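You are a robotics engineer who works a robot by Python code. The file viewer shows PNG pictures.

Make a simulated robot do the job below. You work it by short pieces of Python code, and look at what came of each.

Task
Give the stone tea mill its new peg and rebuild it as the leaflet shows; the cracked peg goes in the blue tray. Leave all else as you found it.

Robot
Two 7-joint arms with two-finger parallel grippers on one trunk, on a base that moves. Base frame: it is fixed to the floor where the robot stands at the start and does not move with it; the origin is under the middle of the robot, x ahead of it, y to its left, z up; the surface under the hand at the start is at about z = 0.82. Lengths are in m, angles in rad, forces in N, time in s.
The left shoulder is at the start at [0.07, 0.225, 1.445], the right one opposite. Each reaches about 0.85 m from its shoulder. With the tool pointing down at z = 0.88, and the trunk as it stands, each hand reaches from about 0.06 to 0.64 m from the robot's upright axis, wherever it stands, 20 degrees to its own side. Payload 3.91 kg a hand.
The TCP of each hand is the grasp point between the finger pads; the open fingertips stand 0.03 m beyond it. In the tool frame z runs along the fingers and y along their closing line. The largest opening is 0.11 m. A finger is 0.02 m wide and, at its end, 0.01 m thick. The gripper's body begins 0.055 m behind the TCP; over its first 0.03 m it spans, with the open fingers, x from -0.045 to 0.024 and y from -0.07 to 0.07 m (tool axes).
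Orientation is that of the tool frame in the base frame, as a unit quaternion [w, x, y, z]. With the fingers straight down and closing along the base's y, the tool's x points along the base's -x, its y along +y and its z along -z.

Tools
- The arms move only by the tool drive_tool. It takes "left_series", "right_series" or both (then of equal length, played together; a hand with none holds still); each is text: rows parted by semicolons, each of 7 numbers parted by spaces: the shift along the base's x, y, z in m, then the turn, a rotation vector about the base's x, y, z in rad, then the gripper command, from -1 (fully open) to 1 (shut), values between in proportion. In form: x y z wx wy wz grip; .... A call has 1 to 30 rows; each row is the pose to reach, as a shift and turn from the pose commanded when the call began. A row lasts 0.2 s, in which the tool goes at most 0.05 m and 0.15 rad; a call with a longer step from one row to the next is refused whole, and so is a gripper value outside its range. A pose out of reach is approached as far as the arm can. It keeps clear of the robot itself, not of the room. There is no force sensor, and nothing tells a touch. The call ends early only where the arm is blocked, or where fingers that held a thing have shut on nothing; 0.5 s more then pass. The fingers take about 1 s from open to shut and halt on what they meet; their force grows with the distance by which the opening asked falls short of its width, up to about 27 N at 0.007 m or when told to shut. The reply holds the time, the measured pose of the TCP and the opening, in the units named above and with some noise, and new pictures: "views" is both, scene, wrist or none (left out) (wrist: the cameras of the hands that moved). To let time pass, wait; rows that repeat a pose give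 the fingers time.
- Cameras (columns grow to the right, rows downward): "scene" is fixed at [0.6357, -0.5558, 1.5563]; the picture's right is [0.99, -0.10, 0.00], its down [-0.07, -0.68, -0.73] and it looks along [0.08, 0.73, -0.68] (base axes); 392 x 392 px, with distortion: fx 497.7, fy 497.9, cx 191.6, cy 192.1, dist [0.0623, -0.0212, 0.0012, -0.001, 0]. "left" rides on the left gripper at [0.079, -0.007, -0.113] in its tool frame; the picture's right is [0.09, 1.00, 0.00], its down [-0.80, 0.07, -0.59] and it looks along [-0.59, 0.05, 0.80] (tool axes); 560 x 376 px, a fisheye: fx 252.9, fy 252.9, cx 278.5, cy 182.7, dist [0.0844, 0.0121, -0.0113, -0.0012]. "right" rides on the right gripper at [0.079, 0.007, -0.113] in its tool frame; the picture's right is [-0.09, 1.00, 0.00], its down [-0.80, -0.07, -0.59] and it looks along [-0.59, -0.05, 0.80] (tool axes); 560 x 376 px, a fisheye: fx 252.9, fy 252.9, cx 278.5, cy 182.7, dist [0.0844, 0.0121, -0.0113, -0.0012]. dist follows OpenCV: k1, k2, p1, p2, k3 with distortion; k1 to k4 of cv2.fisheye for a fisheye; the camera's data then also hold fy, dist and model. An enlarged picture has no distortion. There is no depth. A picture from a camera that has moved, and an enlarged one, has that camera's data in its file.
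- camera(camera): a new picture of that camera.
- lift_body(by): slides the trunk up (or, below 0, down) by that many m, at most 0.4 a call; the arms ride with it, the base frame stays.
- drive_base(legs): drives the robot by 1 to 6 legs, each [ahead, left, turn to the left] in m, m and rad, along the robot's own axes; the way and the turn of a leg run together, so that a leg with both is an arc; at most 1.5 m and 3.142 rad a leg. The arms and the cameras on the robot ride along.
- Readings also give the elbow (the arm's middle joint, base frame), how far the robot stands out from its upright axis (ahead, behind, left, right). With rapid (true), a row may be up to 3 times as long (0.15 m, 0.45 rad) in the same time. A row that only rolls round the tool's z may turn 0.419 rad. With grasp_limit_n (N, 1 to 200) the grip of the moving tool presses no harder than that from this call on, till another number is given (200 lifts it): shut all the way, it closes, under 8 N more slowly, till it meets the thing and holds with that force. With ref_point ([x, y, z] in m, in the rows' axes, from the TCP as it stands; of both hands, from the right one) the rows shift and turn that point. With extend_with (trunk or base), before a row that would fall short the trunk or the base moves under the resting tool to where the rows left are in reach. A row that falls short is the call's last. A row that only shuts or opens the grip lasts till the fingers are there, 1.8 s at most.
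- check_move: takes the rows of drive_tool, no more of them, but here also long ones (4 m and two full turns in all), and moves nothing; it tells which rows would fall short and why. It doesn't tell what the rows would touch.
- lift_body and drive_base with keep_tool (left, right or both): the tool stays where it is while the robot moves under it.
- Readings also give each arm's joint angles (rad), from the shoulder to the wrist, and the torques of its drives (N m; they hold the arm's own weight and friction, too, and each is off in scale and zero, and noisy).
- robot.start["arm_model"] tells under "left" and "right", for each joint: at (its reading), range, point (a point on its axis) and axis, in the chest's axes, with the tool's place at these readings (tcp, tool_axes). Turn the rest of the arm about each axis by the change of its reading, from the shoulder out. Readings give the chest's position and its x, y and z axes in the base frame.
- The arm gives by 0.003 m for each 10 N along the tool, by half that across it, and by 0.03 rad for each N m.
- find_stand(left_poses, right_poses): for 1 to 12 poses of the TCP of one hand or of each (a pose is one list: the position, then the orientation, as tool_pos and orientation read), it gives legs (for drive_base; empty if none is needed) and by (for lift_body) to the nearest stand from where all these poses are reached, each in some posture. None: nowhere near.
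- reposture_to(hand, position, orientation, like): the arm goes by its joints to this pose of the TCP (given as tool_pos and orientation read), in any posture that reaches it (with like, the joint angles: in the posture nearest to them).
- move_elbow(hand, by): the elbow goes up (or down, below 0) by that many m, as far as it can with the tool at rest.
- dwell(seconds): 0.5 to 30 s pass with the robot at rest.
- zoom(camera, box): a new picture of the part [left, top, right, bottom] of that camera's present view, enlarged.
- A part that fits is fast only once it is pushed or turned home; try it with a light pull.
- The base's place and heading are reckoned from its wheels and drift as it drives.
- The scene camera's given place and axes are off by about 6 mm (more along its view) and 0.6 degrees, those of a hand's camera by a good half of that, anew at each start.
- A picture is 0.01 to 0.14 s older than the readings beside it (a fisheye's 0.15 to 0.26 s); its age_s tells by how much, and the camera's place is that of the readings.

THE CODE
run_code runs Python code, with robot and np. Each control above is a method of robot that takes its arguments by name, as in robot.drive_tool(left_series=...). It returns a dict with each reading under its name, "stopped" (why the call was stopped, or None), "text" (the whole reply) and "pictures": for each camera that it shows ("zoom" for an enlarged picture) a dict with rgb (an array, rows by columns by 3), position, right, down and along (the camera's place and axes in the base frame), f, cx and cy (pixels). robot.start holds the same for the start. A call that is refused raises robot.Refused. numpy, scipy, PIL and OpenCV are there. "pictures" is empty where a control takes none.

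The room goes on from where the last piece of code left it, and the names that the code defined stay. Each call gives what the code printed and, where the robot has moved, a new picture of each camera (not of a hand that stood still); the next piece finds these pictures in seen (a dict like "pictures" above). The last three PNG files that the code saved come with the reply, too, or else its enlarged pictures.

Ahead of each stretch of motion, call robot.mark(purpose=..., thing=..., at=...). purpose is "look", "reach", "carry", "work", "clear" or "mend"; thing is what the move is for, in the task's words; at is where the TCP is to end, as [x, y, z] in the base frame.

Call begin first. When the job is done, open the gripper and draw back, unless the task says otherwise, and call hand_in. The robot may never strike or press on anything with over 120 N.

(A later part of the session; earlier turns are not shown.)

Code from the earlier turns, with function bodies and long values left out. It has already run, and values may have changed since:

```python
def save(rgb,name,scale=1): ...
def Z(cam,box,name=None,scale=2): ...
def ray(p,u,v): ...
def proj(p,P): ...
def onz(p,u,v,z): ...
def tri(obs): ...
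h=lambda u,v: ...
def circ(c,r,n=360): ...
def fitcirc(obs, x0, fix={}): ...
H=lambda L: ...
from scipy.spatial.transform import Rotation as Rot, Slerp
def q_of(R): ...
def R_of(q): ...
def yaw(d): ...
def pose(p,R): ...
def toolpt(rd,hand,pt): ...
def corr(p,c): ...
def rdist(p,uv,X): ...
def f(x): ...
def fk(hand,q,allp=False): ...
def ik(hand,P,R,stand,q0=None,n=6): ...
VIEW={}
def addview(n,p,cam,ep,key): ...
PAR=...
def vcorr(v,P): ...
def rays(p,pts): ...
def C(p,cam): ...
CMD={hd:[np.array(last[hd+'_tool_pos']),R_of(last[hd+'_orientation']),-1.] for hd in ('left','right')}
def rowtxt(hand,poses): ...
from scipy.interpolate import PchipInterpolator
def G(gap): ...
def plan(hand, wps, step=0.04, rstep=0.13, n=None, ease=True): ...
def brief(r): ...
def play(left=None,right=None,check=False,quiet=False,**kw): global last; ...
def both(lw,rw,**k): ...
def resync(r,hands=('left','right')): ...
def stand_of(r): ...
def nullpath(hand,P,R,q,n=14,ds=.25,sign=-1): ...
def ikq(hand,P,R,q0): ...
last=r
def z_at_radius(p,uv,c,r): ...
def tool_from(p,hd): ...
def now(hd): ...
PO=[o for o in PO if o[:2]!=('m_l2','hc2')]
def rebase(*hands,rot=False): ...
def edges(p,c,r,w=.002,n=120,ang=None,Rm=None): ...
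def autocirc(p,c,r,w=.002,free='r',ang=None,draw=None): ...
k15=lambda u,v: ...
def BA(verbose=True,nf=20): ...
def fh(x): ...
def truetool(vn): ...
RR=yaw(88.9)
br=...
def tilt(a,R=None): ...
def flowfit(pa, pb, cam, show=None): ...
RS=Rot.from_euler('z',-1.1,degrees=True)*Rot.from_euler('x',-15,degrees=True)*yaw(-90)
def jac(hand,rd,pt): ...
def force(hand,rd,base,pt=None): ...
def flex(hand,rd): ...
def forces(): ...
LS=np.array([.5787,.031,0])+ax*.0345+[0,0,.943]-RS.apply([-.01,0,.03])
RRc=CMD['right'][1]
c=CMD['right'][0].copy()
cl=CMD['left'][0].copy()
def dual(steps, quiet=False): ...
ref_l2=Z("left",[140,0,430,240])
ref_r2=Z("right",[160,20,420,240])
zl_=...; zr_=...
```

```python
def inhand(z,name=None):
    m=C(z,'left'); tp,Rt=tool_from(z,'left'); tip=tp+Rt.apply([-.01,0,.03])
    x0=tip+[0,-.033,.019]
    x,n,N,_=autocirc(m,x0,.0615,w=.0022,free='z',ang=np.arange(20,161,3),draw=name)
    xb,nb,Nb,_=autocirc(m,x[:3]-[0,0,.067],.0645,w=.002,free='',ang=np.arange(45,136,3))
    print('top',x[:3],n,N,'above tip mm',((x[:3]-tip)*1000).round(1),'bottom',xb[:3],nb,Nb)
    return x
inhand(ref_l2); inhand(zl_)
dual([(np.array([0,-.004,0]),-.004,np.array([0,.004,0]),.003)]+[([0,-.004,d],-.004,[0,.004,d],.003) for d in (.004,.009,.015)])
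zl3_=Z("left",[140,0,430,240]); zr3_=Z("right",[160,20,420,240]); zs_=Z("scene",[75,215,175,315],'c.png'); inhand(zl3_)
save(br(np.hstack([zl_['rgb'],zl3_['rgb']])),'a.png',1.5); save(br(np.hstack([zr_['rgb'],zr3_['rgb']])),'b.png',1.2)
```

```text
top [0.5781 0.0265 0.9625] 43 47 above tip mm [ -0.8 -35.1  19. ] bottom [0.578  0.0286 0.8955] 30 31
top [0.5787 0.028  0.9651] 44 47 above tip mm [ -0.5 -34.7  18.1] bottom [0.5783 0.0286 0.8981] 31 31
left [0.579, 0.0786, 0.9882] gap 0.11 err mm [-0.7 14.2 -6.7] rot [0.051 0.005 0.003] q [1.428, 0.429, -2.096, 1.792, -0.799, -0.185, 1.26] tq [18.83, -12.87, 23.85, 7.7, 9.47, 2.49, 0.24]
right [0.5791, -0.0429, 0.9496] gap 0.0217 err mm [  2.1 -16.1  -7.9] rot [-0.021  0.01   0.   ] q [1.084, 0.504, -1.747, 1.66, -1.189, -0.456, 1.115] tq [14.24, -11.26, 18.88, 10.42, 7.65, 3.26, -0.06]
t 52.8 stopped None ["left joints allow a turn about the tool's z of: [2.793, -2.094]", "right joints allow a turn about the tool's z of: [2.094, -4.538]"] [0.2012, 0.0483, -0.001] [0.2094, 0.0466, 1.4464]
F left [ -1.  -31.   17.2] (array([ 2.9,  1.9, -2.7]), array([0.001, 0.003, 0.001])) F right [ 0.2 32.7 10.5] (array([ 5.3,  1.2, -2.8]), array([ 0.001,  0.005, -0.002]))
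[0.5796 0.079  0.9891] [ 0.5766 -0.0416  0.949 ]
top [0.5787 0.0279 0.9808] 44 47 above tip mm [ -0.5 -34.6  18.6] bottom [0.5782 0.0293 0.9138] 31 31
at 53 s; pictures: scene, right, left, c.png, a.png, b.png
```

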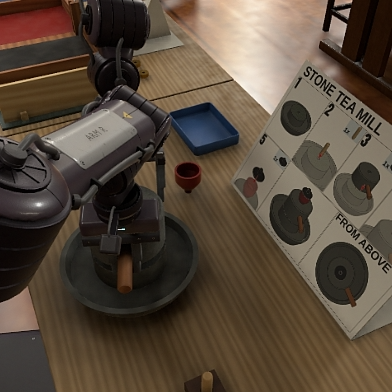

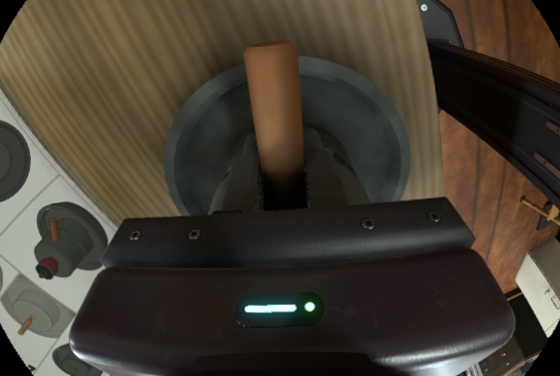

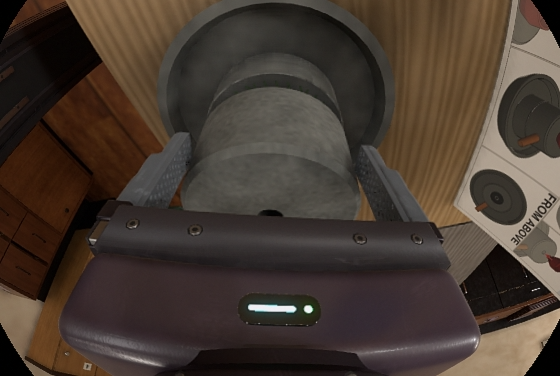

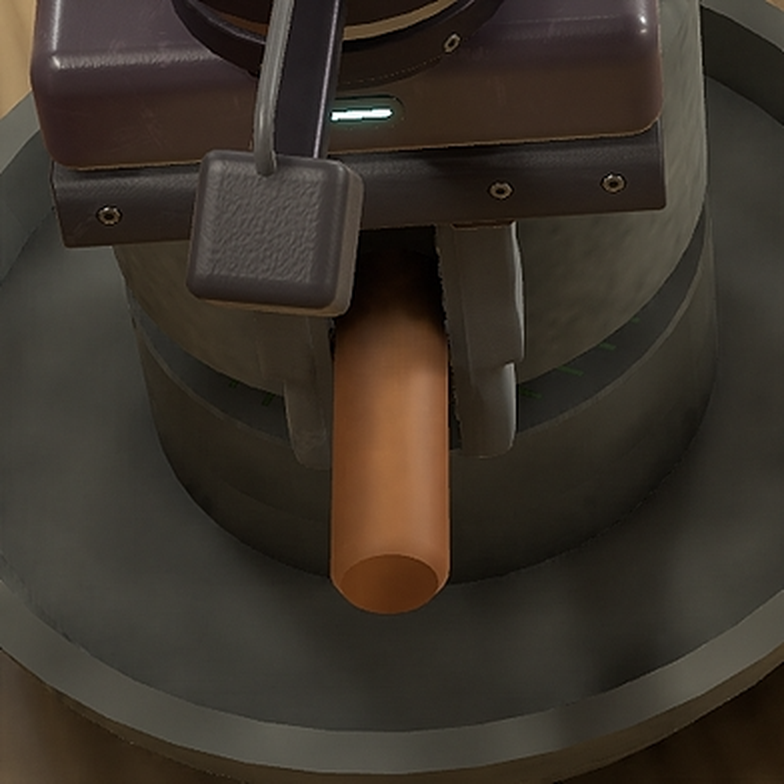

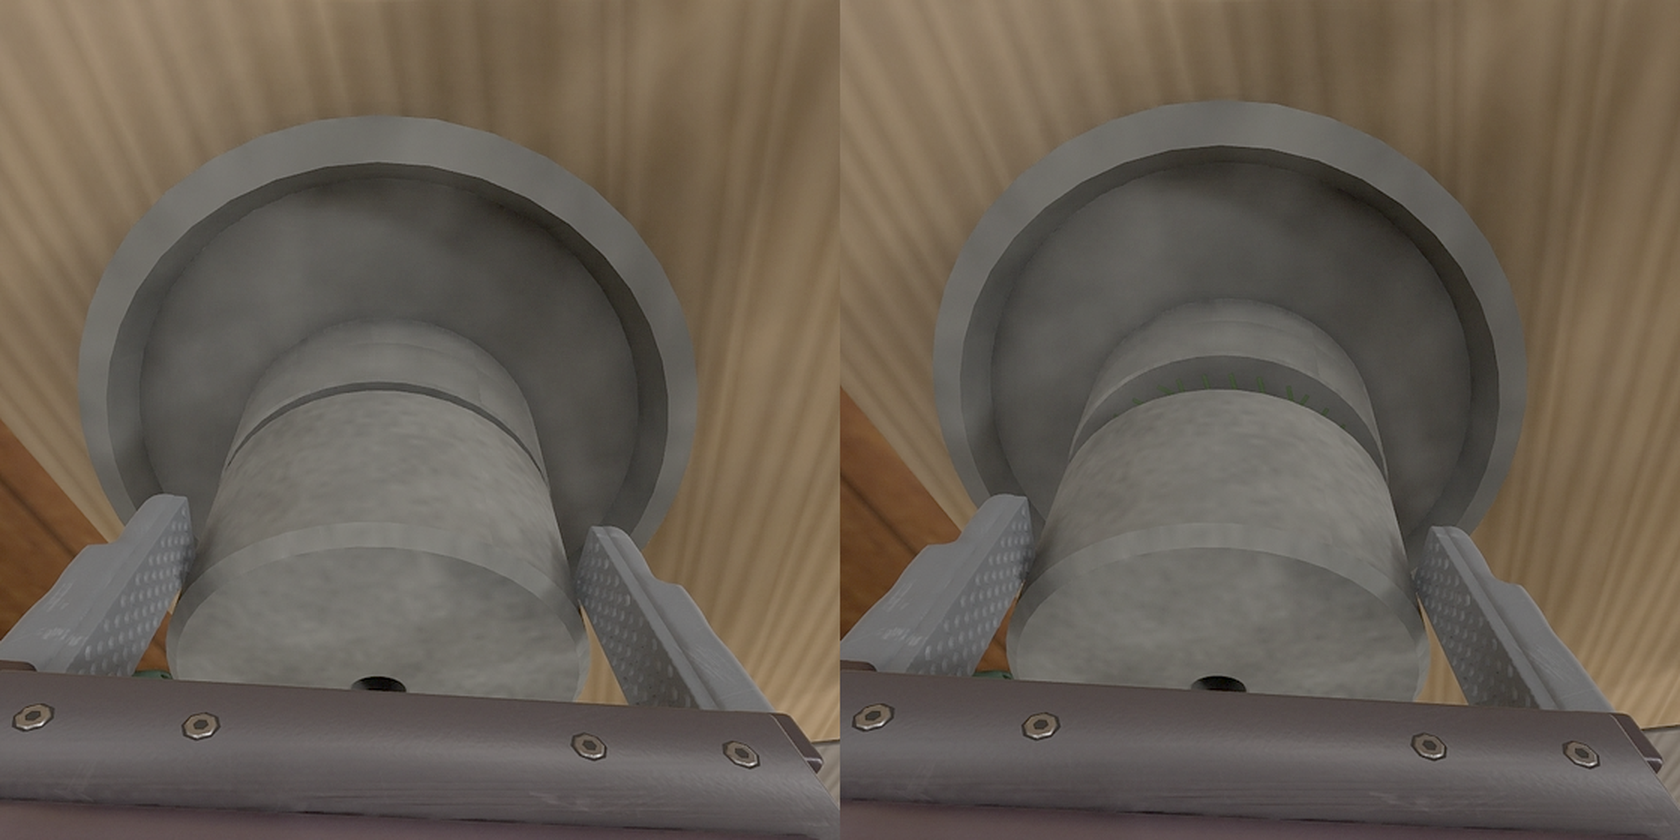

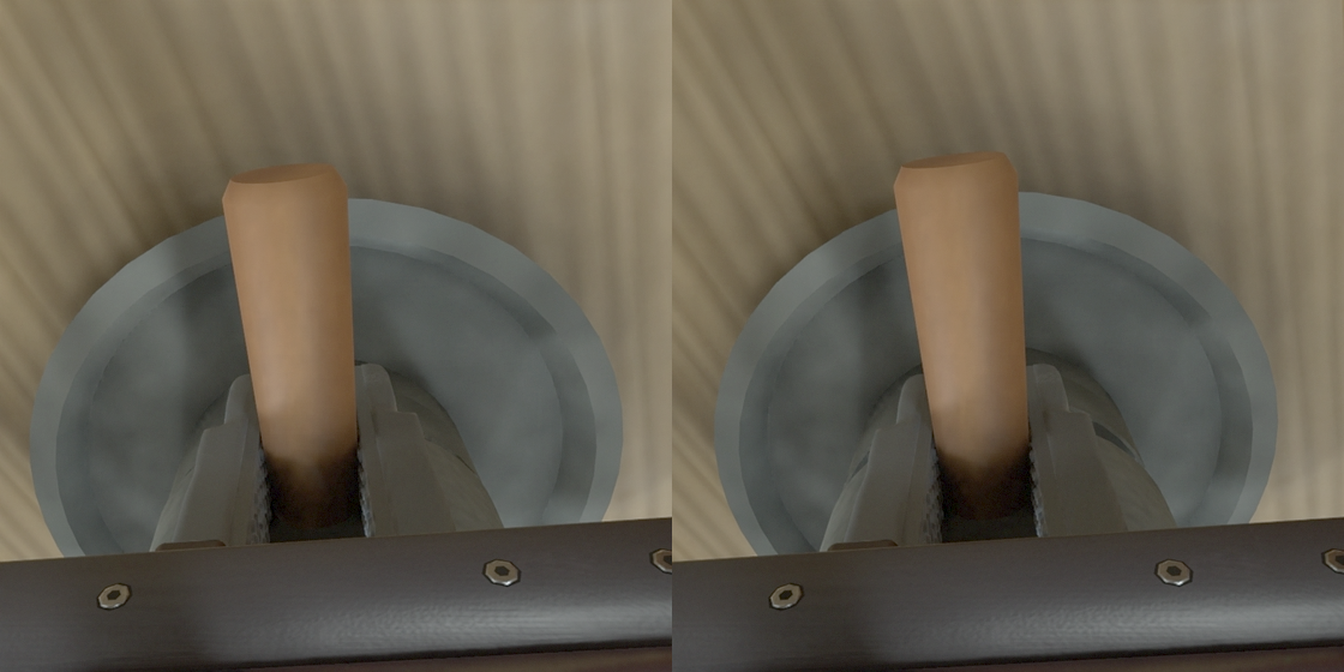

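```python
def shift(pts,quiet=False): return dual([(p,0,p,0) for p in pts],quiet)
shift([[0,.001,.004],[0,.002,.012],[0,.002,.022],[0,.002,.032],[0,.001,.039],[0,-.003,.042]])
z=Z("left",[140,0,430,240]); zr4_=Z("right",[160,20,420,240]); x=inhand(z)
save(br(np.hstack([z['rgb'],zr4_['rgb']])),'a.png',1.5); Z("scene",[75,200,190,315],'c.png')
```

```text
left [0.5798, 0.0731, 1.0301] gap 0.11 err mm [ 0.1 11.7 -6.8] rot [0.05  0.004 0.006] q [1.517, 0.45, -2.056, 1.885, -0.871, -0.152, 1.344] tq [17.22, -12.17, 23.45, 5.34, 9.65, 2.09, 0.18]
right [0.5785, -0.048, 0.9935] gap 0.0217 err mm [  1.5 -18.2  -6. ] rot [-0.025  0.008  0.004] q [1.204, 0.534, -1.772, 1.778, -1.26, -0.387, 1.225] tq [14.17, -12.19, 20.72, 8.46, 10.48, 2.78, 0.02]
t 54.4 stopped None ["left joints allow a turn about the tool's z of: [2.793, -1.92]", "right joints allow a turn about the tool's z of: [1.745, -4.538]"] [0.2012, 0.0483, -0.001] [0.2086, 0.045, 1.4462]
F left [ -1.4 -31.9  14.4] (array([ 4.9,  1.4, -3. ]), array([-0.001,  0.003,  0.   ])) F right [ 2.8 41.4  4.9] (array([ 4.7,  2.4, -1.2]), array([0.002, 0.004, 0.001]))
[0.58   0.0733 1.031 ] [ 0.5782 -0.0495  0.9935]
top [0.5792 0.0222 1.0224] 43 47 above tip mm [ -0.5 -34.6  18.4] bottom [0.5789 0.0234 0.9554] 25 31
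at 54 s; pictures: scene, right, left, a.png, c.png
```

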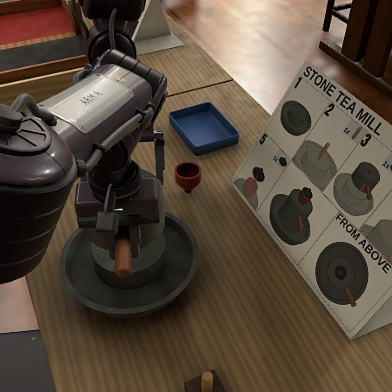

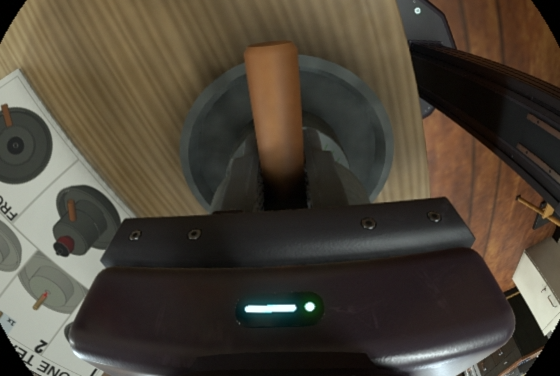

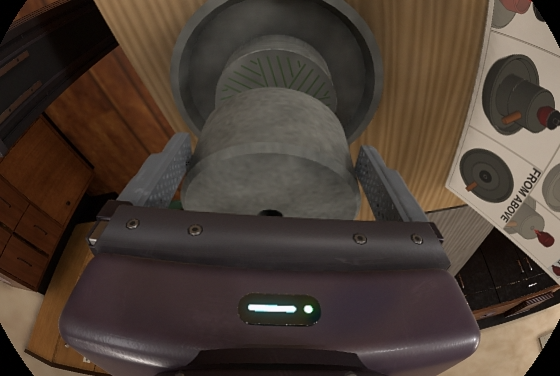

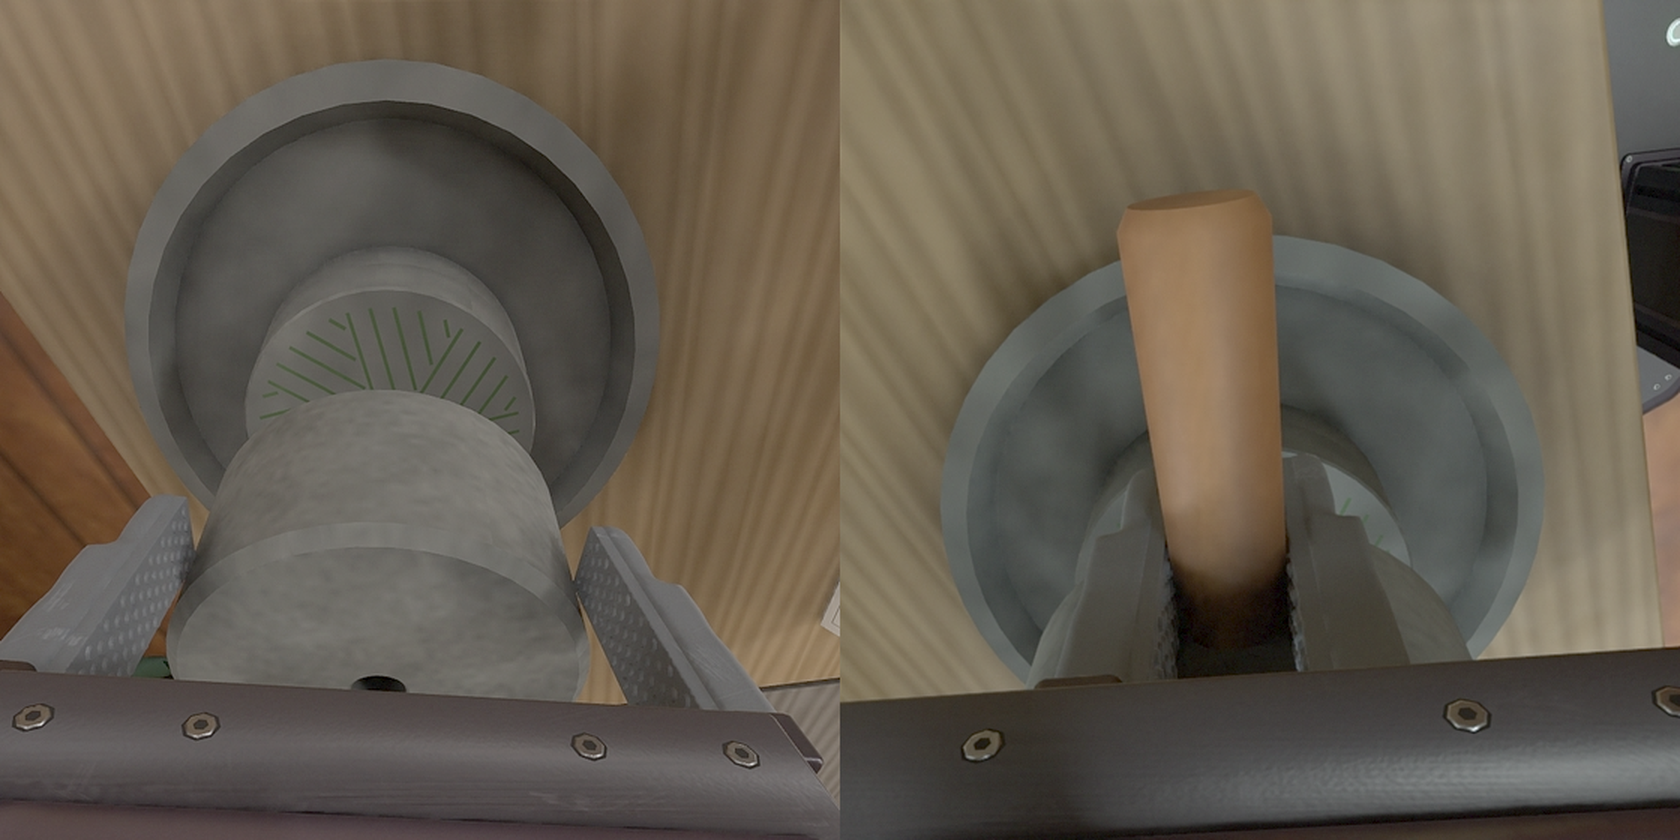

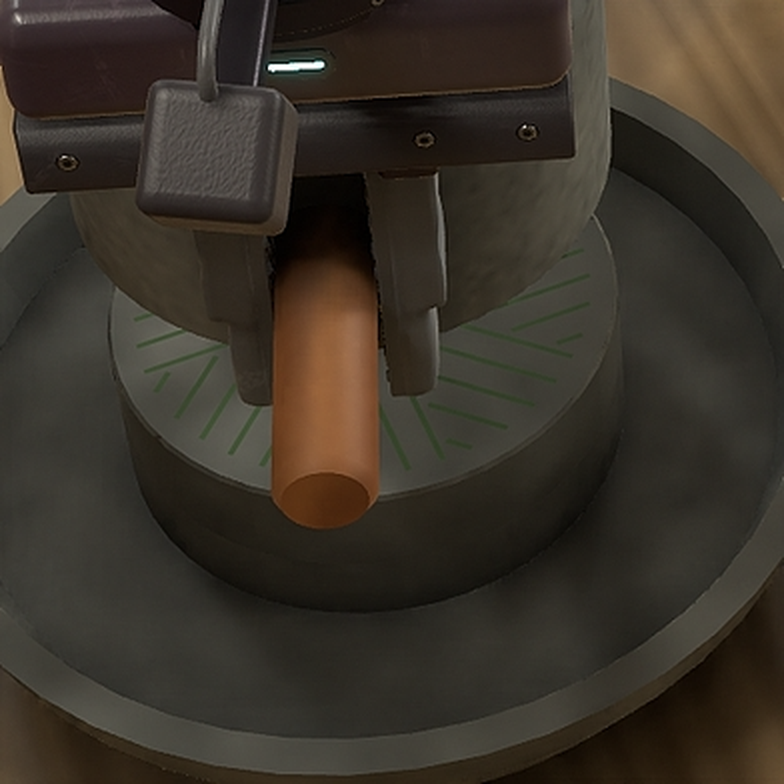

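```python
air_cmd={k:list(v) for k,v in CMD.items()}; air_stone=np.array([.579,.023,.9554])
def curve(wps,n):
    W=np.array([[0,0,0]]+wps,float); s=np.r_[0,np.cumsum(np.linalg.norm(np.diff(W,axis=0),axis=1))]; u=np.arange(1,n+1)/n; u=u-.7*np.sin(2*np.pi*u)/(2*np.pi)
    return PchipInterpolator(s,W)(u*s[-1])
pts=curve([[-.006,-.09,0],[-.013,-.17,-.025],[-.017,-.205,-.07],[-.017,-.208,-.115]],14); print(pts+air_stone)
(pl,Rl,gl),(pr,Rr_,gr)=CMD['left'],CMD['right']
rr=robot.check_move(left_series=rowtxt('left',[(pl+p,Rl,gl) for p in list(pts)+[pts[-1]-[0,0,.035]]]),right_series=rowtxt('right',[(pr+p,Rr_,gr) for p in list(pts)+[pts[-1]-[0,0,.035]]])); print(rr['text'])
if 'every row' in rr['text']:
    shift(pts)
    z=Z("left",[140,0,430,240]); zr4_=Z("right",[160,20,420,240]); x=inhand(z)
    save(br(np.hstack([z['rgb'],zr4_['rgb']])),'a.png',1.5)
```

```text
[[ 0.5786  0.0165  0.9554]
 [ 0.5781  0.0073  0.9554]
 [ 0.5772 -0.0066  0.9554]
 [ 0.5759 -0.0264  0.9554]
 [ 0.5741 -0.0518  0.9554]
 [ 0.5718 -0.0819  0.9543]
 [ 0.569  -0.1155  0.9455]
 [ 0.5662 -0.1448  0.9317]
 [ 0.5635 -0.1682  0.9119]
 [ 0.562  -0.1813  0.8889]
 [ 0.562  -0.1836  0.8707]
 [ 0.562  -0.1846  0.8568]
 [ 0.562  -0.1849  0.8473]
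 [ 0.562  -0.185   0.8404]]
every row is in reach
left [0.565, -0.1359, 0.9158] gap 0.11 err mm [ 2.3 10.7 -6.1] rot [ 0.049  0.001 -0.002] q [1.114, -0.257, -2.014, 1.038, -0.85, -0.164, 1.267] tq [17.83, -21.7, 19.44, 4.57, 8.52, 1.64, 0.38]
right [0.5611, -0.2578, 0.8786] gap 0.0217 err mm [  1.1 -20.   -5.9] rot [-0.03  -0.001 -0.004] q [1.031, 0.972, -1.927, 1.613, -0.77, -0.339, 0.578] tq [10.23, -8.96, 13.63, 13.22, 4.8, 6.88, -0.1]
t 57.7 stopped None ["left joints allow a turn about the tool's z of: [0.873, -2.443]", "right joints allow a turn about the tool's z of: [2.618, -3.84]"] [0.2012, 0.0484, -0.001] [0.2096, 0.0399, 1.4446]
F left [  0.5 -29.4  10.9] (array([ 3.8,  2.3, -1.9]), array([-0.   ,  0.003,  0.003])) F right [-1.9 33.8  2.4] (array([ 2.8,  1.5, -0.9]), array([-0.001,  0.001,  0.001]))
[ 0.5641 -0.137   0.9153] [ 0.5608 -0.2574  0.8781]
top [ 0.5627 -0.188   0.9068] 45 47 above tip mm [ -0.9 -34.4  18.4] bottom [ 0.5624 -0.187   0.8398] 31 31
at 58 s; pictures: scene, right, left, a.png
```

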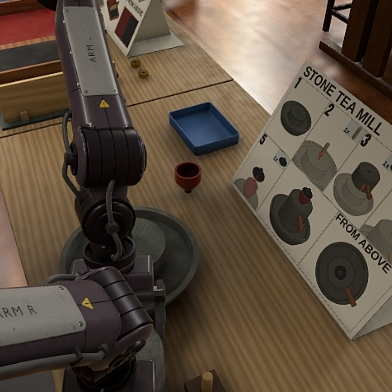

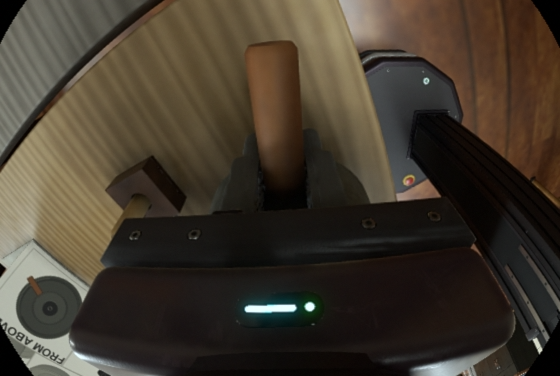

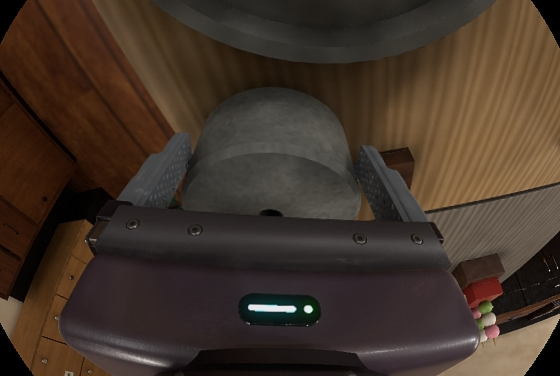

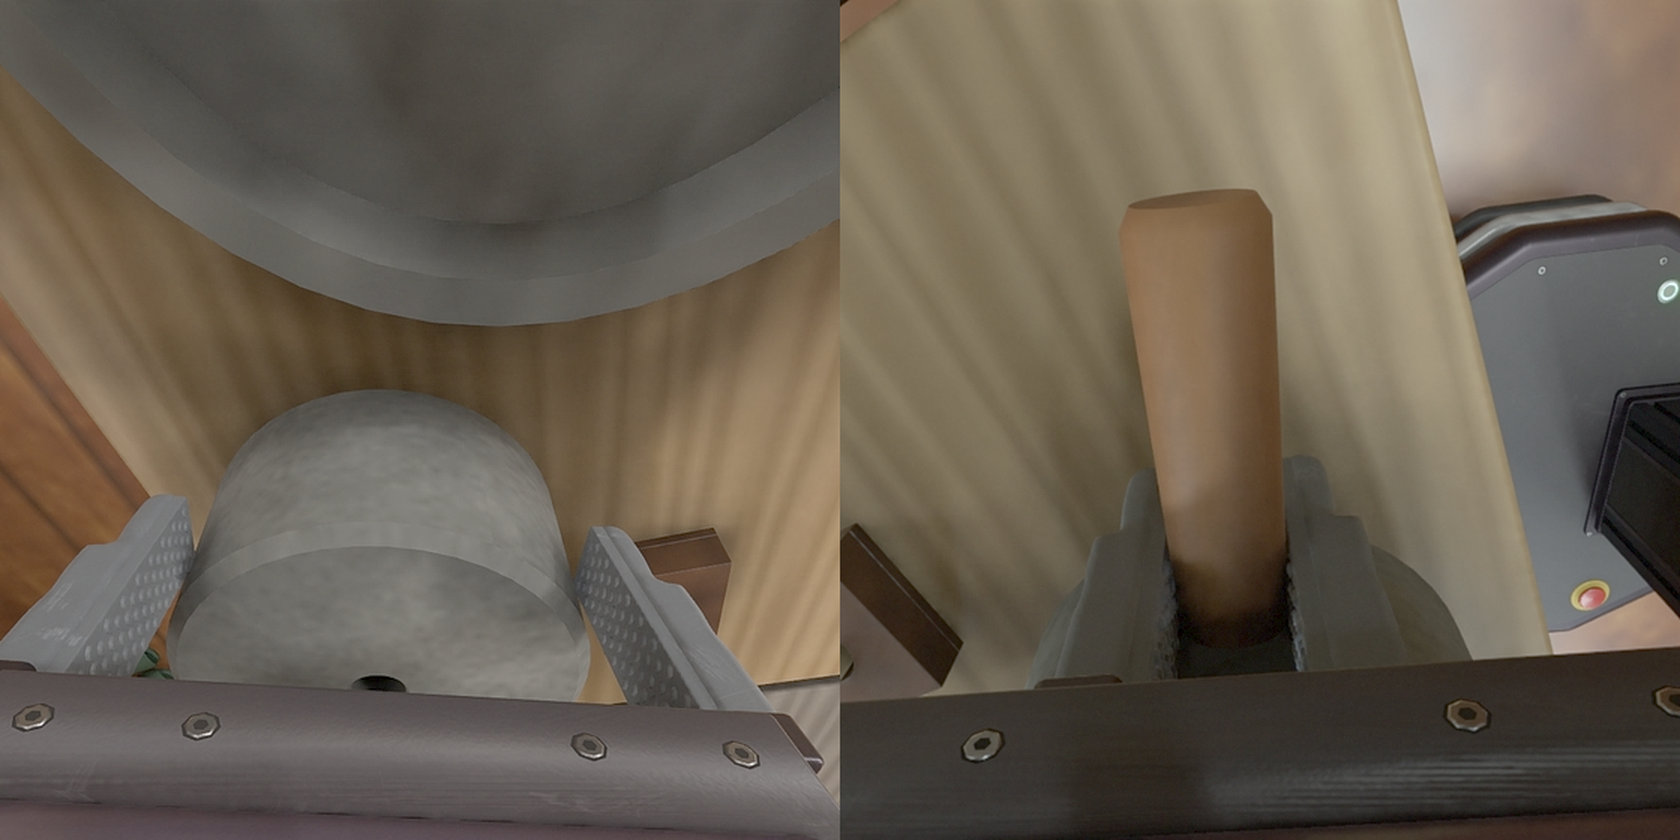

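```python
z=Z("left",[90,0,500,40]); save(br(z['rgb']),'a.png',1.6)
Z("scene",[85,195,175,285],'b.png')
```

```text
at 58 s; pictures: a.png, b.png
```

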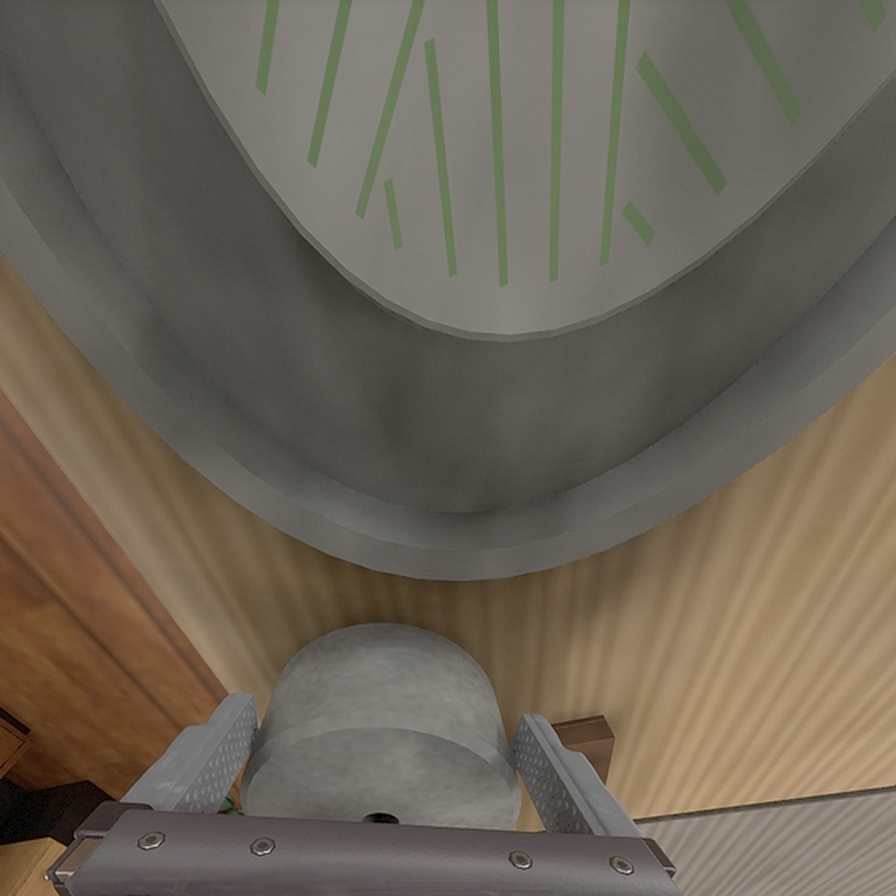

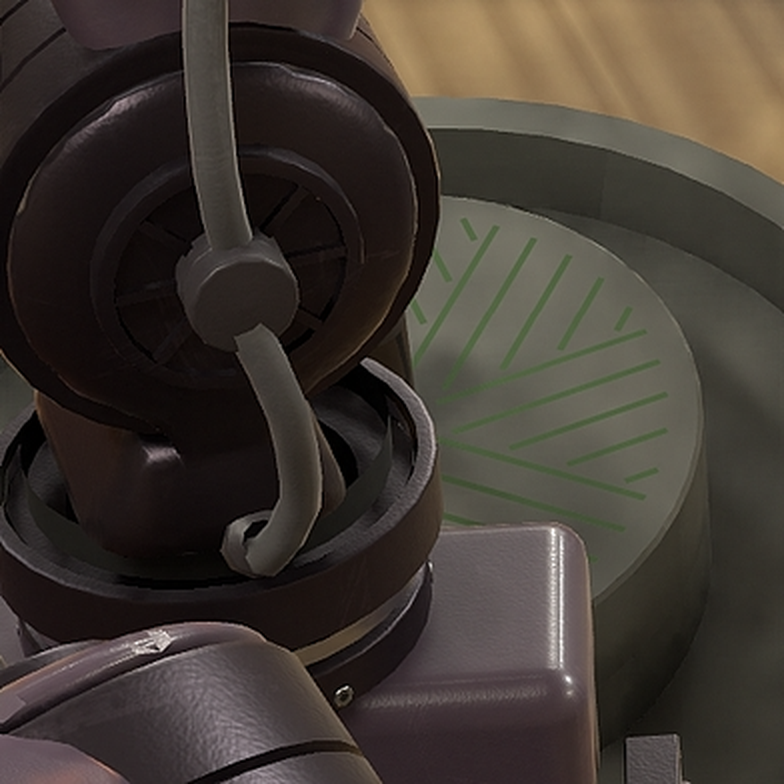

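```python
robot.mark(purpose="carry",thing="upper stone",at=[.561,-.257,.854])
shift([[0,0,-d] for d in (.007,.014,.019,.023,.027,.030)])
down_cmd={k:list(v) for k,v in CMD.items()}
if not last['stopped']:
    robot.mark(purpose="clear",thing="upper stone",at=[.563,-.12,.90])
    dual([(np.array([0,.012,0])*u,.015*u,np.array([0,-.0195,0])*u,-.015*u) for u in (.33,.66,1)])
    z=Z("left",[140,0,430,240]); zr5_=Z("right",[160,20,420,240]); x=inhand(z); zl5_=z
    save(br(np.hstack([z['rgb'],zr5_['rgb']])),'a.png',1.5)
    rel=dict(last); rel_cmd={k:list(v) for k,v in CMD.items()}
    print((R_of(last['right_orientation'])*RR.inv()).as_rotvec(),(R_of(last['left_orientation'])*RS.inv()).as_rotvec())
```

```text
left [0.5629, -0.1377, 0.8941] gap 0.11 err mm [0.2 8.9 2.2] rot [ 0.03  -0.001 -0.011] q [1.025, -0.272, -1.986, 0.918, -0.819, -0.175, 1.147] tq [9.84, -19.56, 11.56, 4.47, 6.79, 1.84, 0.46]
right [0.5607, -0.2586, 0.8552] gap 0.0218 err mm [  0.7 -20.8   0.7] rot [-0.017 -0.003 -0.011] q [0.983, 0.925, -1.93, 1.513, -0.707, -0.297, 0.539] tq [6.56, -11.95, 10.62, 13.49, 4.86, 7.53, -0.15]
t 59.1 stopped None ["left joints allow a turn about the tool's z of: [0.349, -1.92]", "right joints allow a turn about the tool's z of: [5.236, -3.84]"] [0.2013, 0.0483, -0.001] [0.2043, 0.0427, 1.4468]
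F left [  0.4 -31.5 -16.3] (array([ 1.8,  1.5, -3. ]), array([-0.002,  0.004, -0.001])) F right [ -2.1  36.  -12.3] (array([ 2.6,  1.6, -3. ]), array([-0.002,  0.002, -0.002]))
[ 0.564  -0.1368  0.8952] [ 0.5602 -0.2576  0.8567]
left [0.5632, -0.1361, 0.8925] gap 0.1099 err mm [ 0.5 -1.5  0.6] rot [-0.001  0.004 -0.004] q [1.023, -0.253, -1.979, 0.944, -0.803, -0.183, 1.15] tq [11.09, -8.68, 5.49, 2.41, 1.35, 0.58, 0.14]
right [0.5608, -0.2587, 0.8551] gap 0.0218 err mm [ 0.8 -1.4  0.6] rot [-0.001 -0.001 -0.008] q [0.981, 0.935, -1.927, 1.518, -0.705, -0.298, 0.531] tq [8.86, 6.87, 5.06, -1.15, 0.01, -1.23, -0.54]
t 60.0 stopped None ["left joints allow a turn about the tool's z of: [0.698, -2.443]", "right joints allow a turn about the tool's z of: [2.793, -3.84]"] [0.2012, 0.0485, -0.001] [0.206, 0.0458, 1.4445]
F left [ -1.7  -9.8 -10.1] (array([ 2.7,  0.5, -2.8]), array([ 0.001,  0.006, -0.002])) F right [ 2.  -6.5 -7.2] (array([ 2.3,  1.3, -1.5]), array([-0.   ,  0.004, -0.001]))
[ 0.5622 -0.1373  0.8948] [ 0.5596 -0.2592  0.8568]
top [ 0.5609 -0.1896  0.8876] 42 47 above tip mm [ -0.9 -34.8  19.2] bottom [ 0.5607 -0.1875  0.8206] 28 31
[ 0.0028 -0.      0.0022] [-0.0006  0.0041 -0.0042]
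at 60 s; pictures: scene, right, left, a.png
```

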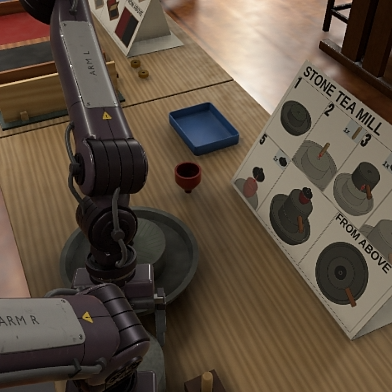

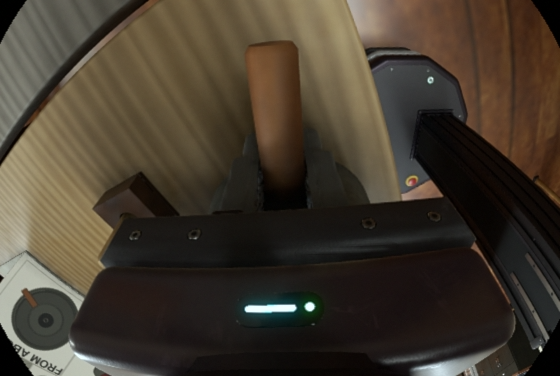

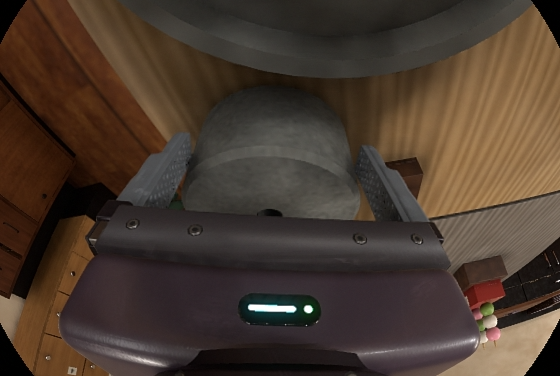

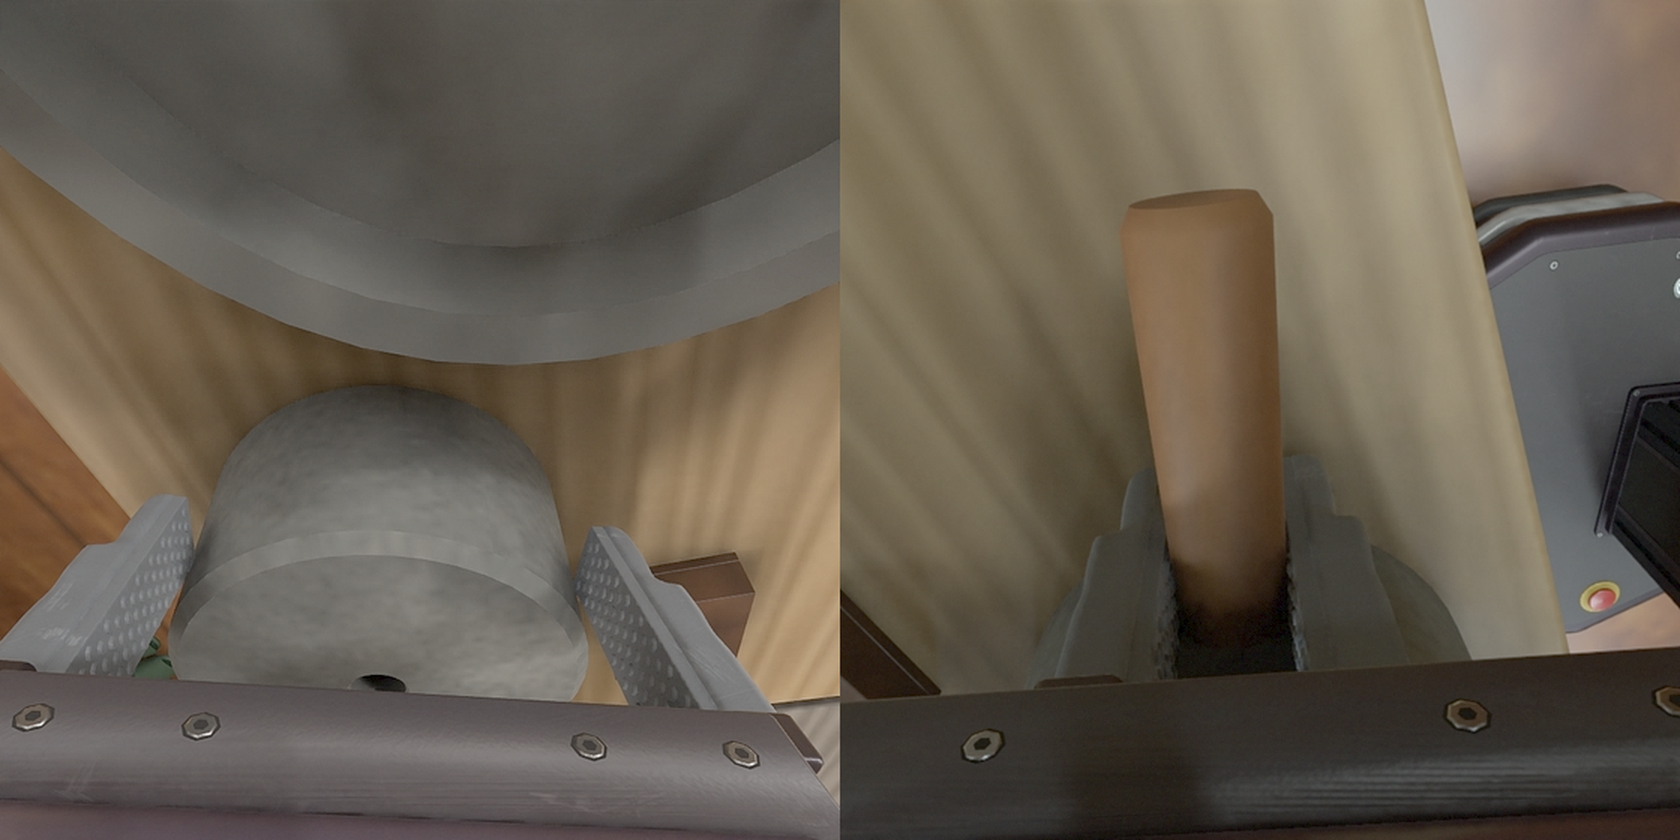

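```python
RV=yaw(-85); RN=yaw(85)
pl=CMD['left'][0].copy(); pr=CMD['right'][0].copy()
robot.mark(purpose="clear",thing="upper stone",at=(pl+[0,.012,.02]).tolist())
play([(pl+[0,.003,0],CMD['left'][1],-1),(pl+[0,.007,.001],RS,-1),(pl+[0,.011,.006],RS,-1)],[(pr,CMD['right'][1],G(.04)),(pr,RR,G(.04)),(pr+[0,-.002,0],RR,G(.04))],quiet=True)
print(last['right_finger_gap'])
if last['right_finger_gap']>.035:
    a,b=both([(pl+[0,.03,.065],Rot.from_euler('x',-10,degrees=True)*yaw(-89),G(.08)),([.579,.028,.985],RV,G(.04))],[(pr+[0,-.006,.05],RR,G(.04)),([.61,-.25,.935],RR,G(.04)),([.686,-.218,.935],RN,G(.04))],step=.025)
    play(a,b,check=True)
    robot.mark(purpose="reach",thing="cracked peg",at=[.579,.033,.938])
    play(a,b); print(now('left')[0],now('right')[0])
    m_l8=Z("left",[170,20,390,220],'a.png'); p_r3=Z("right",[200,60,370,220],'b.png')
```

```text
0.0399
every row is in reach
left [0.578, 0.0241, 0.9881] gap 0.0401 err mm [-1.  -3.9  3.1] rot [-0.014 -0.001 -0.007] q [1.276, 0.148, -1.874, 1.552, -1.201, -0.286, 1.473] tq [14.73, -2.49, 7.11, 0.63, -0.21, -0.06, 0.12]
right [0.6883, -0.219, 0.9335] gap 0.0399 err mm [ 2.3 -1.  -1.5] rot [ 0.001  0.001 -0.002] q [1.178, 0.733, -1.801, 1.321, -1.016, -0.164, 0.667] tq [12.01, 2.2, 7.01, 0.1, 0.01, 0.08, -0.26]
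t 64.6 stopped None ["left joints allow a turn about the tool's z of: [4.887, -1.571]", "right joints allow a turn about the tool's z of: [2.618, -4.014]"] [0.2012, 0.0484, -0.001] [0.2069, 0.0448, 1.4445]
[0.5779 0.0229 0.9877] [ 0.6875 -0.2192  0.9346]
at 65 s; pictures: scene, right, left, a.png, b.png
```

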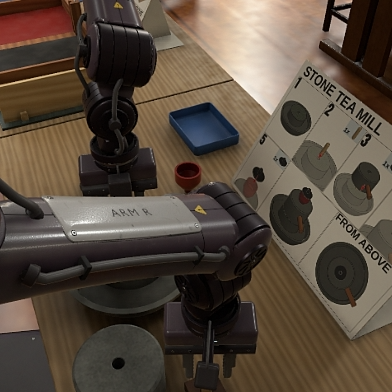

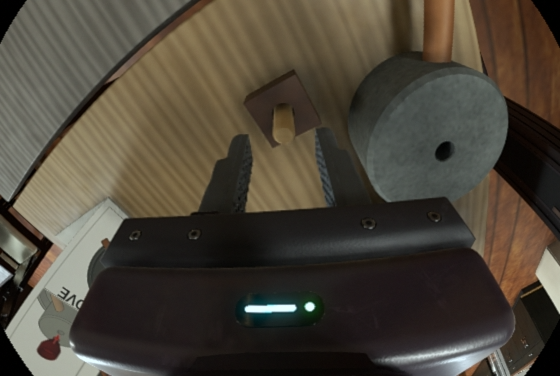

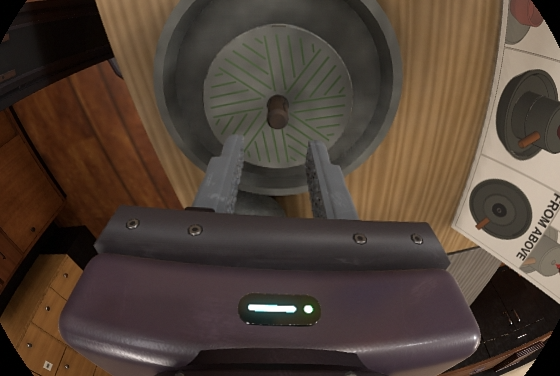

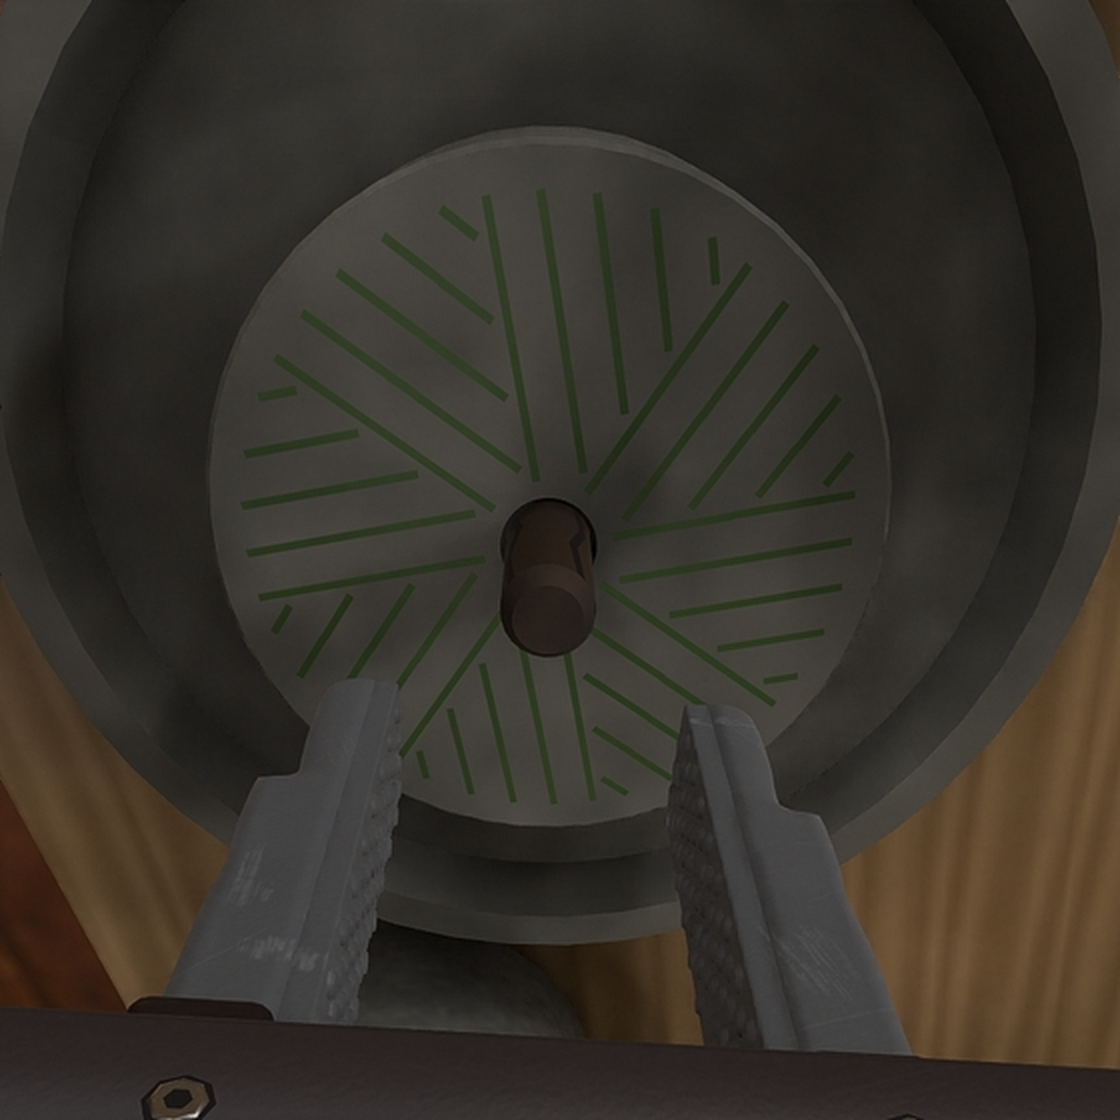

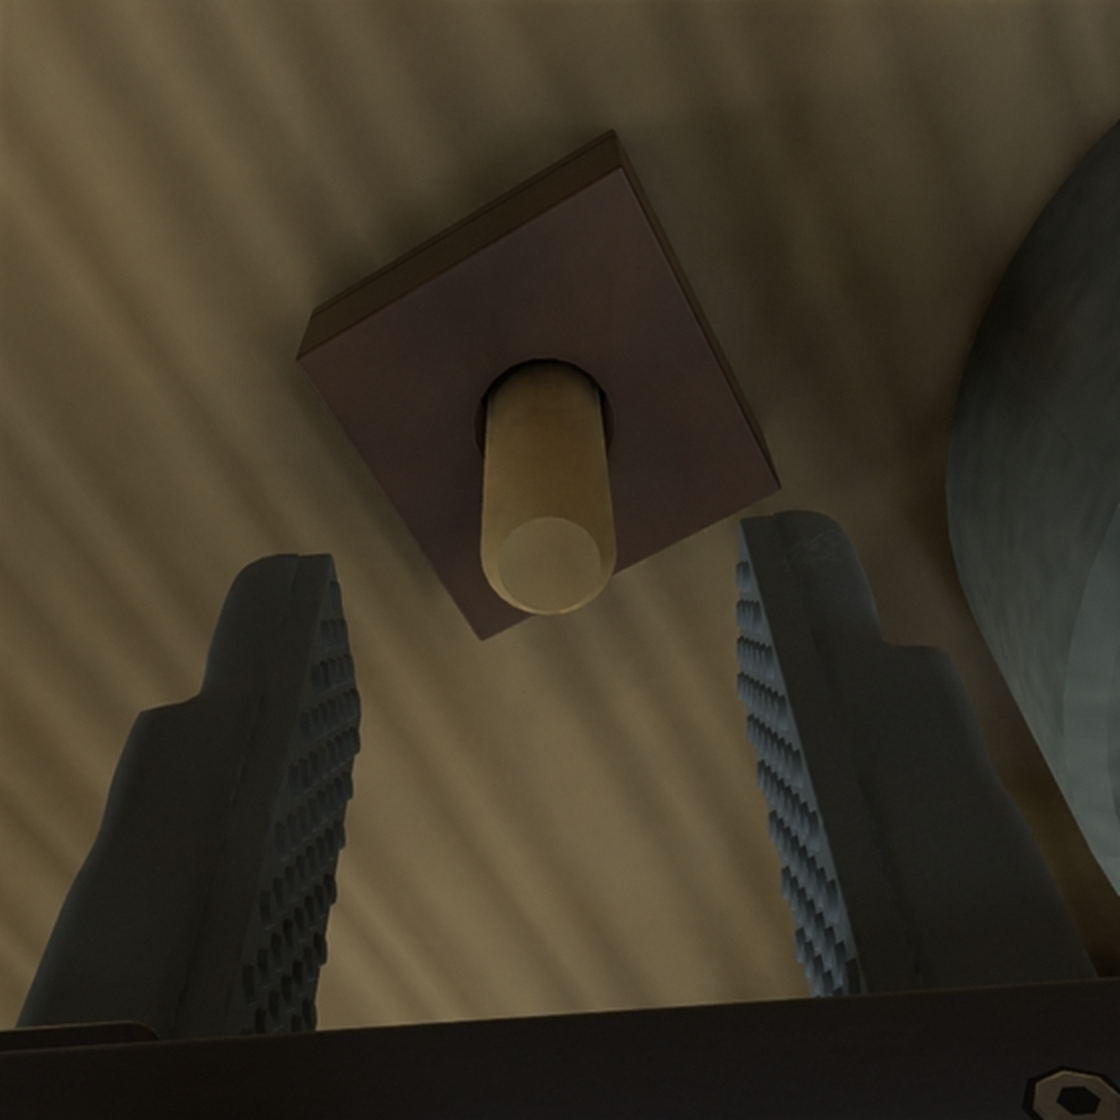

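```python
addview('p_r3',p_r3,'right',1,'r4')
PO+=[('p_r3','peg',h(549,565)),('p_r3','hc4',h(296,360)),('p_r3','hc3',h(622,165)),('p_r3','hc2',h(782,488)),('p_r3','hc1',h(482,641))]
BA(False); print({k:PAR[k] for k in ('cal_right','cal_left','p_peg','n_r4','p_hc1','p_hc2','p_hc3','p_hc4','c_base')})
print('holder centre',sum(PAR['p_hc%d'%i] for i in (1,2,3,4))/4, 'tool',truetool('p_r3')[0])
mr=vcorr(VIEW['p_r3'],PAR); print('new top',autocirc(mr,PAR['p_peg'],.006,w=.0008)[:3], 'holder hole',autocirc(mr,[.686,-.215,.84],.01,w=.001,ang=np.arange(180,360,6))[:3])
m=C(m_l8,'left')
print('lower',autocirc(m,[.579,.033,.895],.0645,w=.0025)[:3])
print('hole',fitcirc([(m,H([(501,545),(509,518),(530,501),(550,497),(575,504),(592,523),(597,548)]))],[.579,.033,.895,.009],fix={2:.895}))
for zc in (.92,.925,.93,.935): print(onz(m,*h(548,621),zc),np.linalg.norm(onz(m,*h(500,610),zc-.003)-onz(m,*h(596,610),zc-.003)))
zo=Z("left",[245,80,310,140]); save(br(zo['rgb']),'a.png',1.5)
st_r=Z("right",[335,0,520,215],'b.png',1.5); st_s=Z("scene",[65,300,175,392],'c.png')
```

```text
zr lid [-1.7 -0.8 -0.  -0.  -0. ]
zs bot [ 0.3  0.2  0.2 -0.1  1.6  1.4 -0.1]
m_l1 bot [ 0.7 -2.7 -1.7  0.5  0.2]
m_l1 knob [-0.6  0.2 -0.4]
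rms 0.8626833559156403
{'cal_right': array([-0.0014,  0.0026,  0.0045,  0.0015, -0.01  ,  0.0033]), 'cal_left': array([ 0.0021,  0.0009,  0.0002,  0.0108, -0.0018,  0.0088]), 'p_peg': array([ 0.6865, -0.215 ,  0.883 ]), 'n_r4': array([ 0.0005,  0.0001,  0.0001, -0.0002,  0.0006,  0.0001]), 'p_hc1': array([ 0.7018, -0.1835,  0.8394]), 'p_hc2': array([ 0.655 , -0.1998,  0.8392]), 'p_hc3': array([ 0.6712, -0.2467,  0.8393]), 'p_hc4': array([ 0.7184, -0.2304,  0.8392]), 'c_base': array([0.5794, 0.0328])}
holder centre [ 0.6866 -0.2151  0.8393] tool [ 0.6869 -0.2189  0.9346]
new top (array([ 0.6867, -0.2147,  0.883 ,  0.0062]), np.int64(112), 119) holder hole (array([ 0.6868, -0.2152,  0.84  ,  0.0096]), np.int64(30), 30)
lower (array([0.5778, 0.0325, 0.895 , 0.0636]), np.int64(86), 120)
hole (array([0.578 , 0.0321, 0.895 , 0.0091]), np.float64(2.958752708755661e-05))
[0.5785 0.0276 0.92  ] 0.016819057037514958
[0.5782 0.0297 0.925 ] 0.016359208880564628
[0.5779 0.0317 0.93  ] 0.015899360723614187
[0.5776 0.0338 0.935 ] 0.015439512566663864
at 65 s; pictures: a.png, b.png, c.png
```

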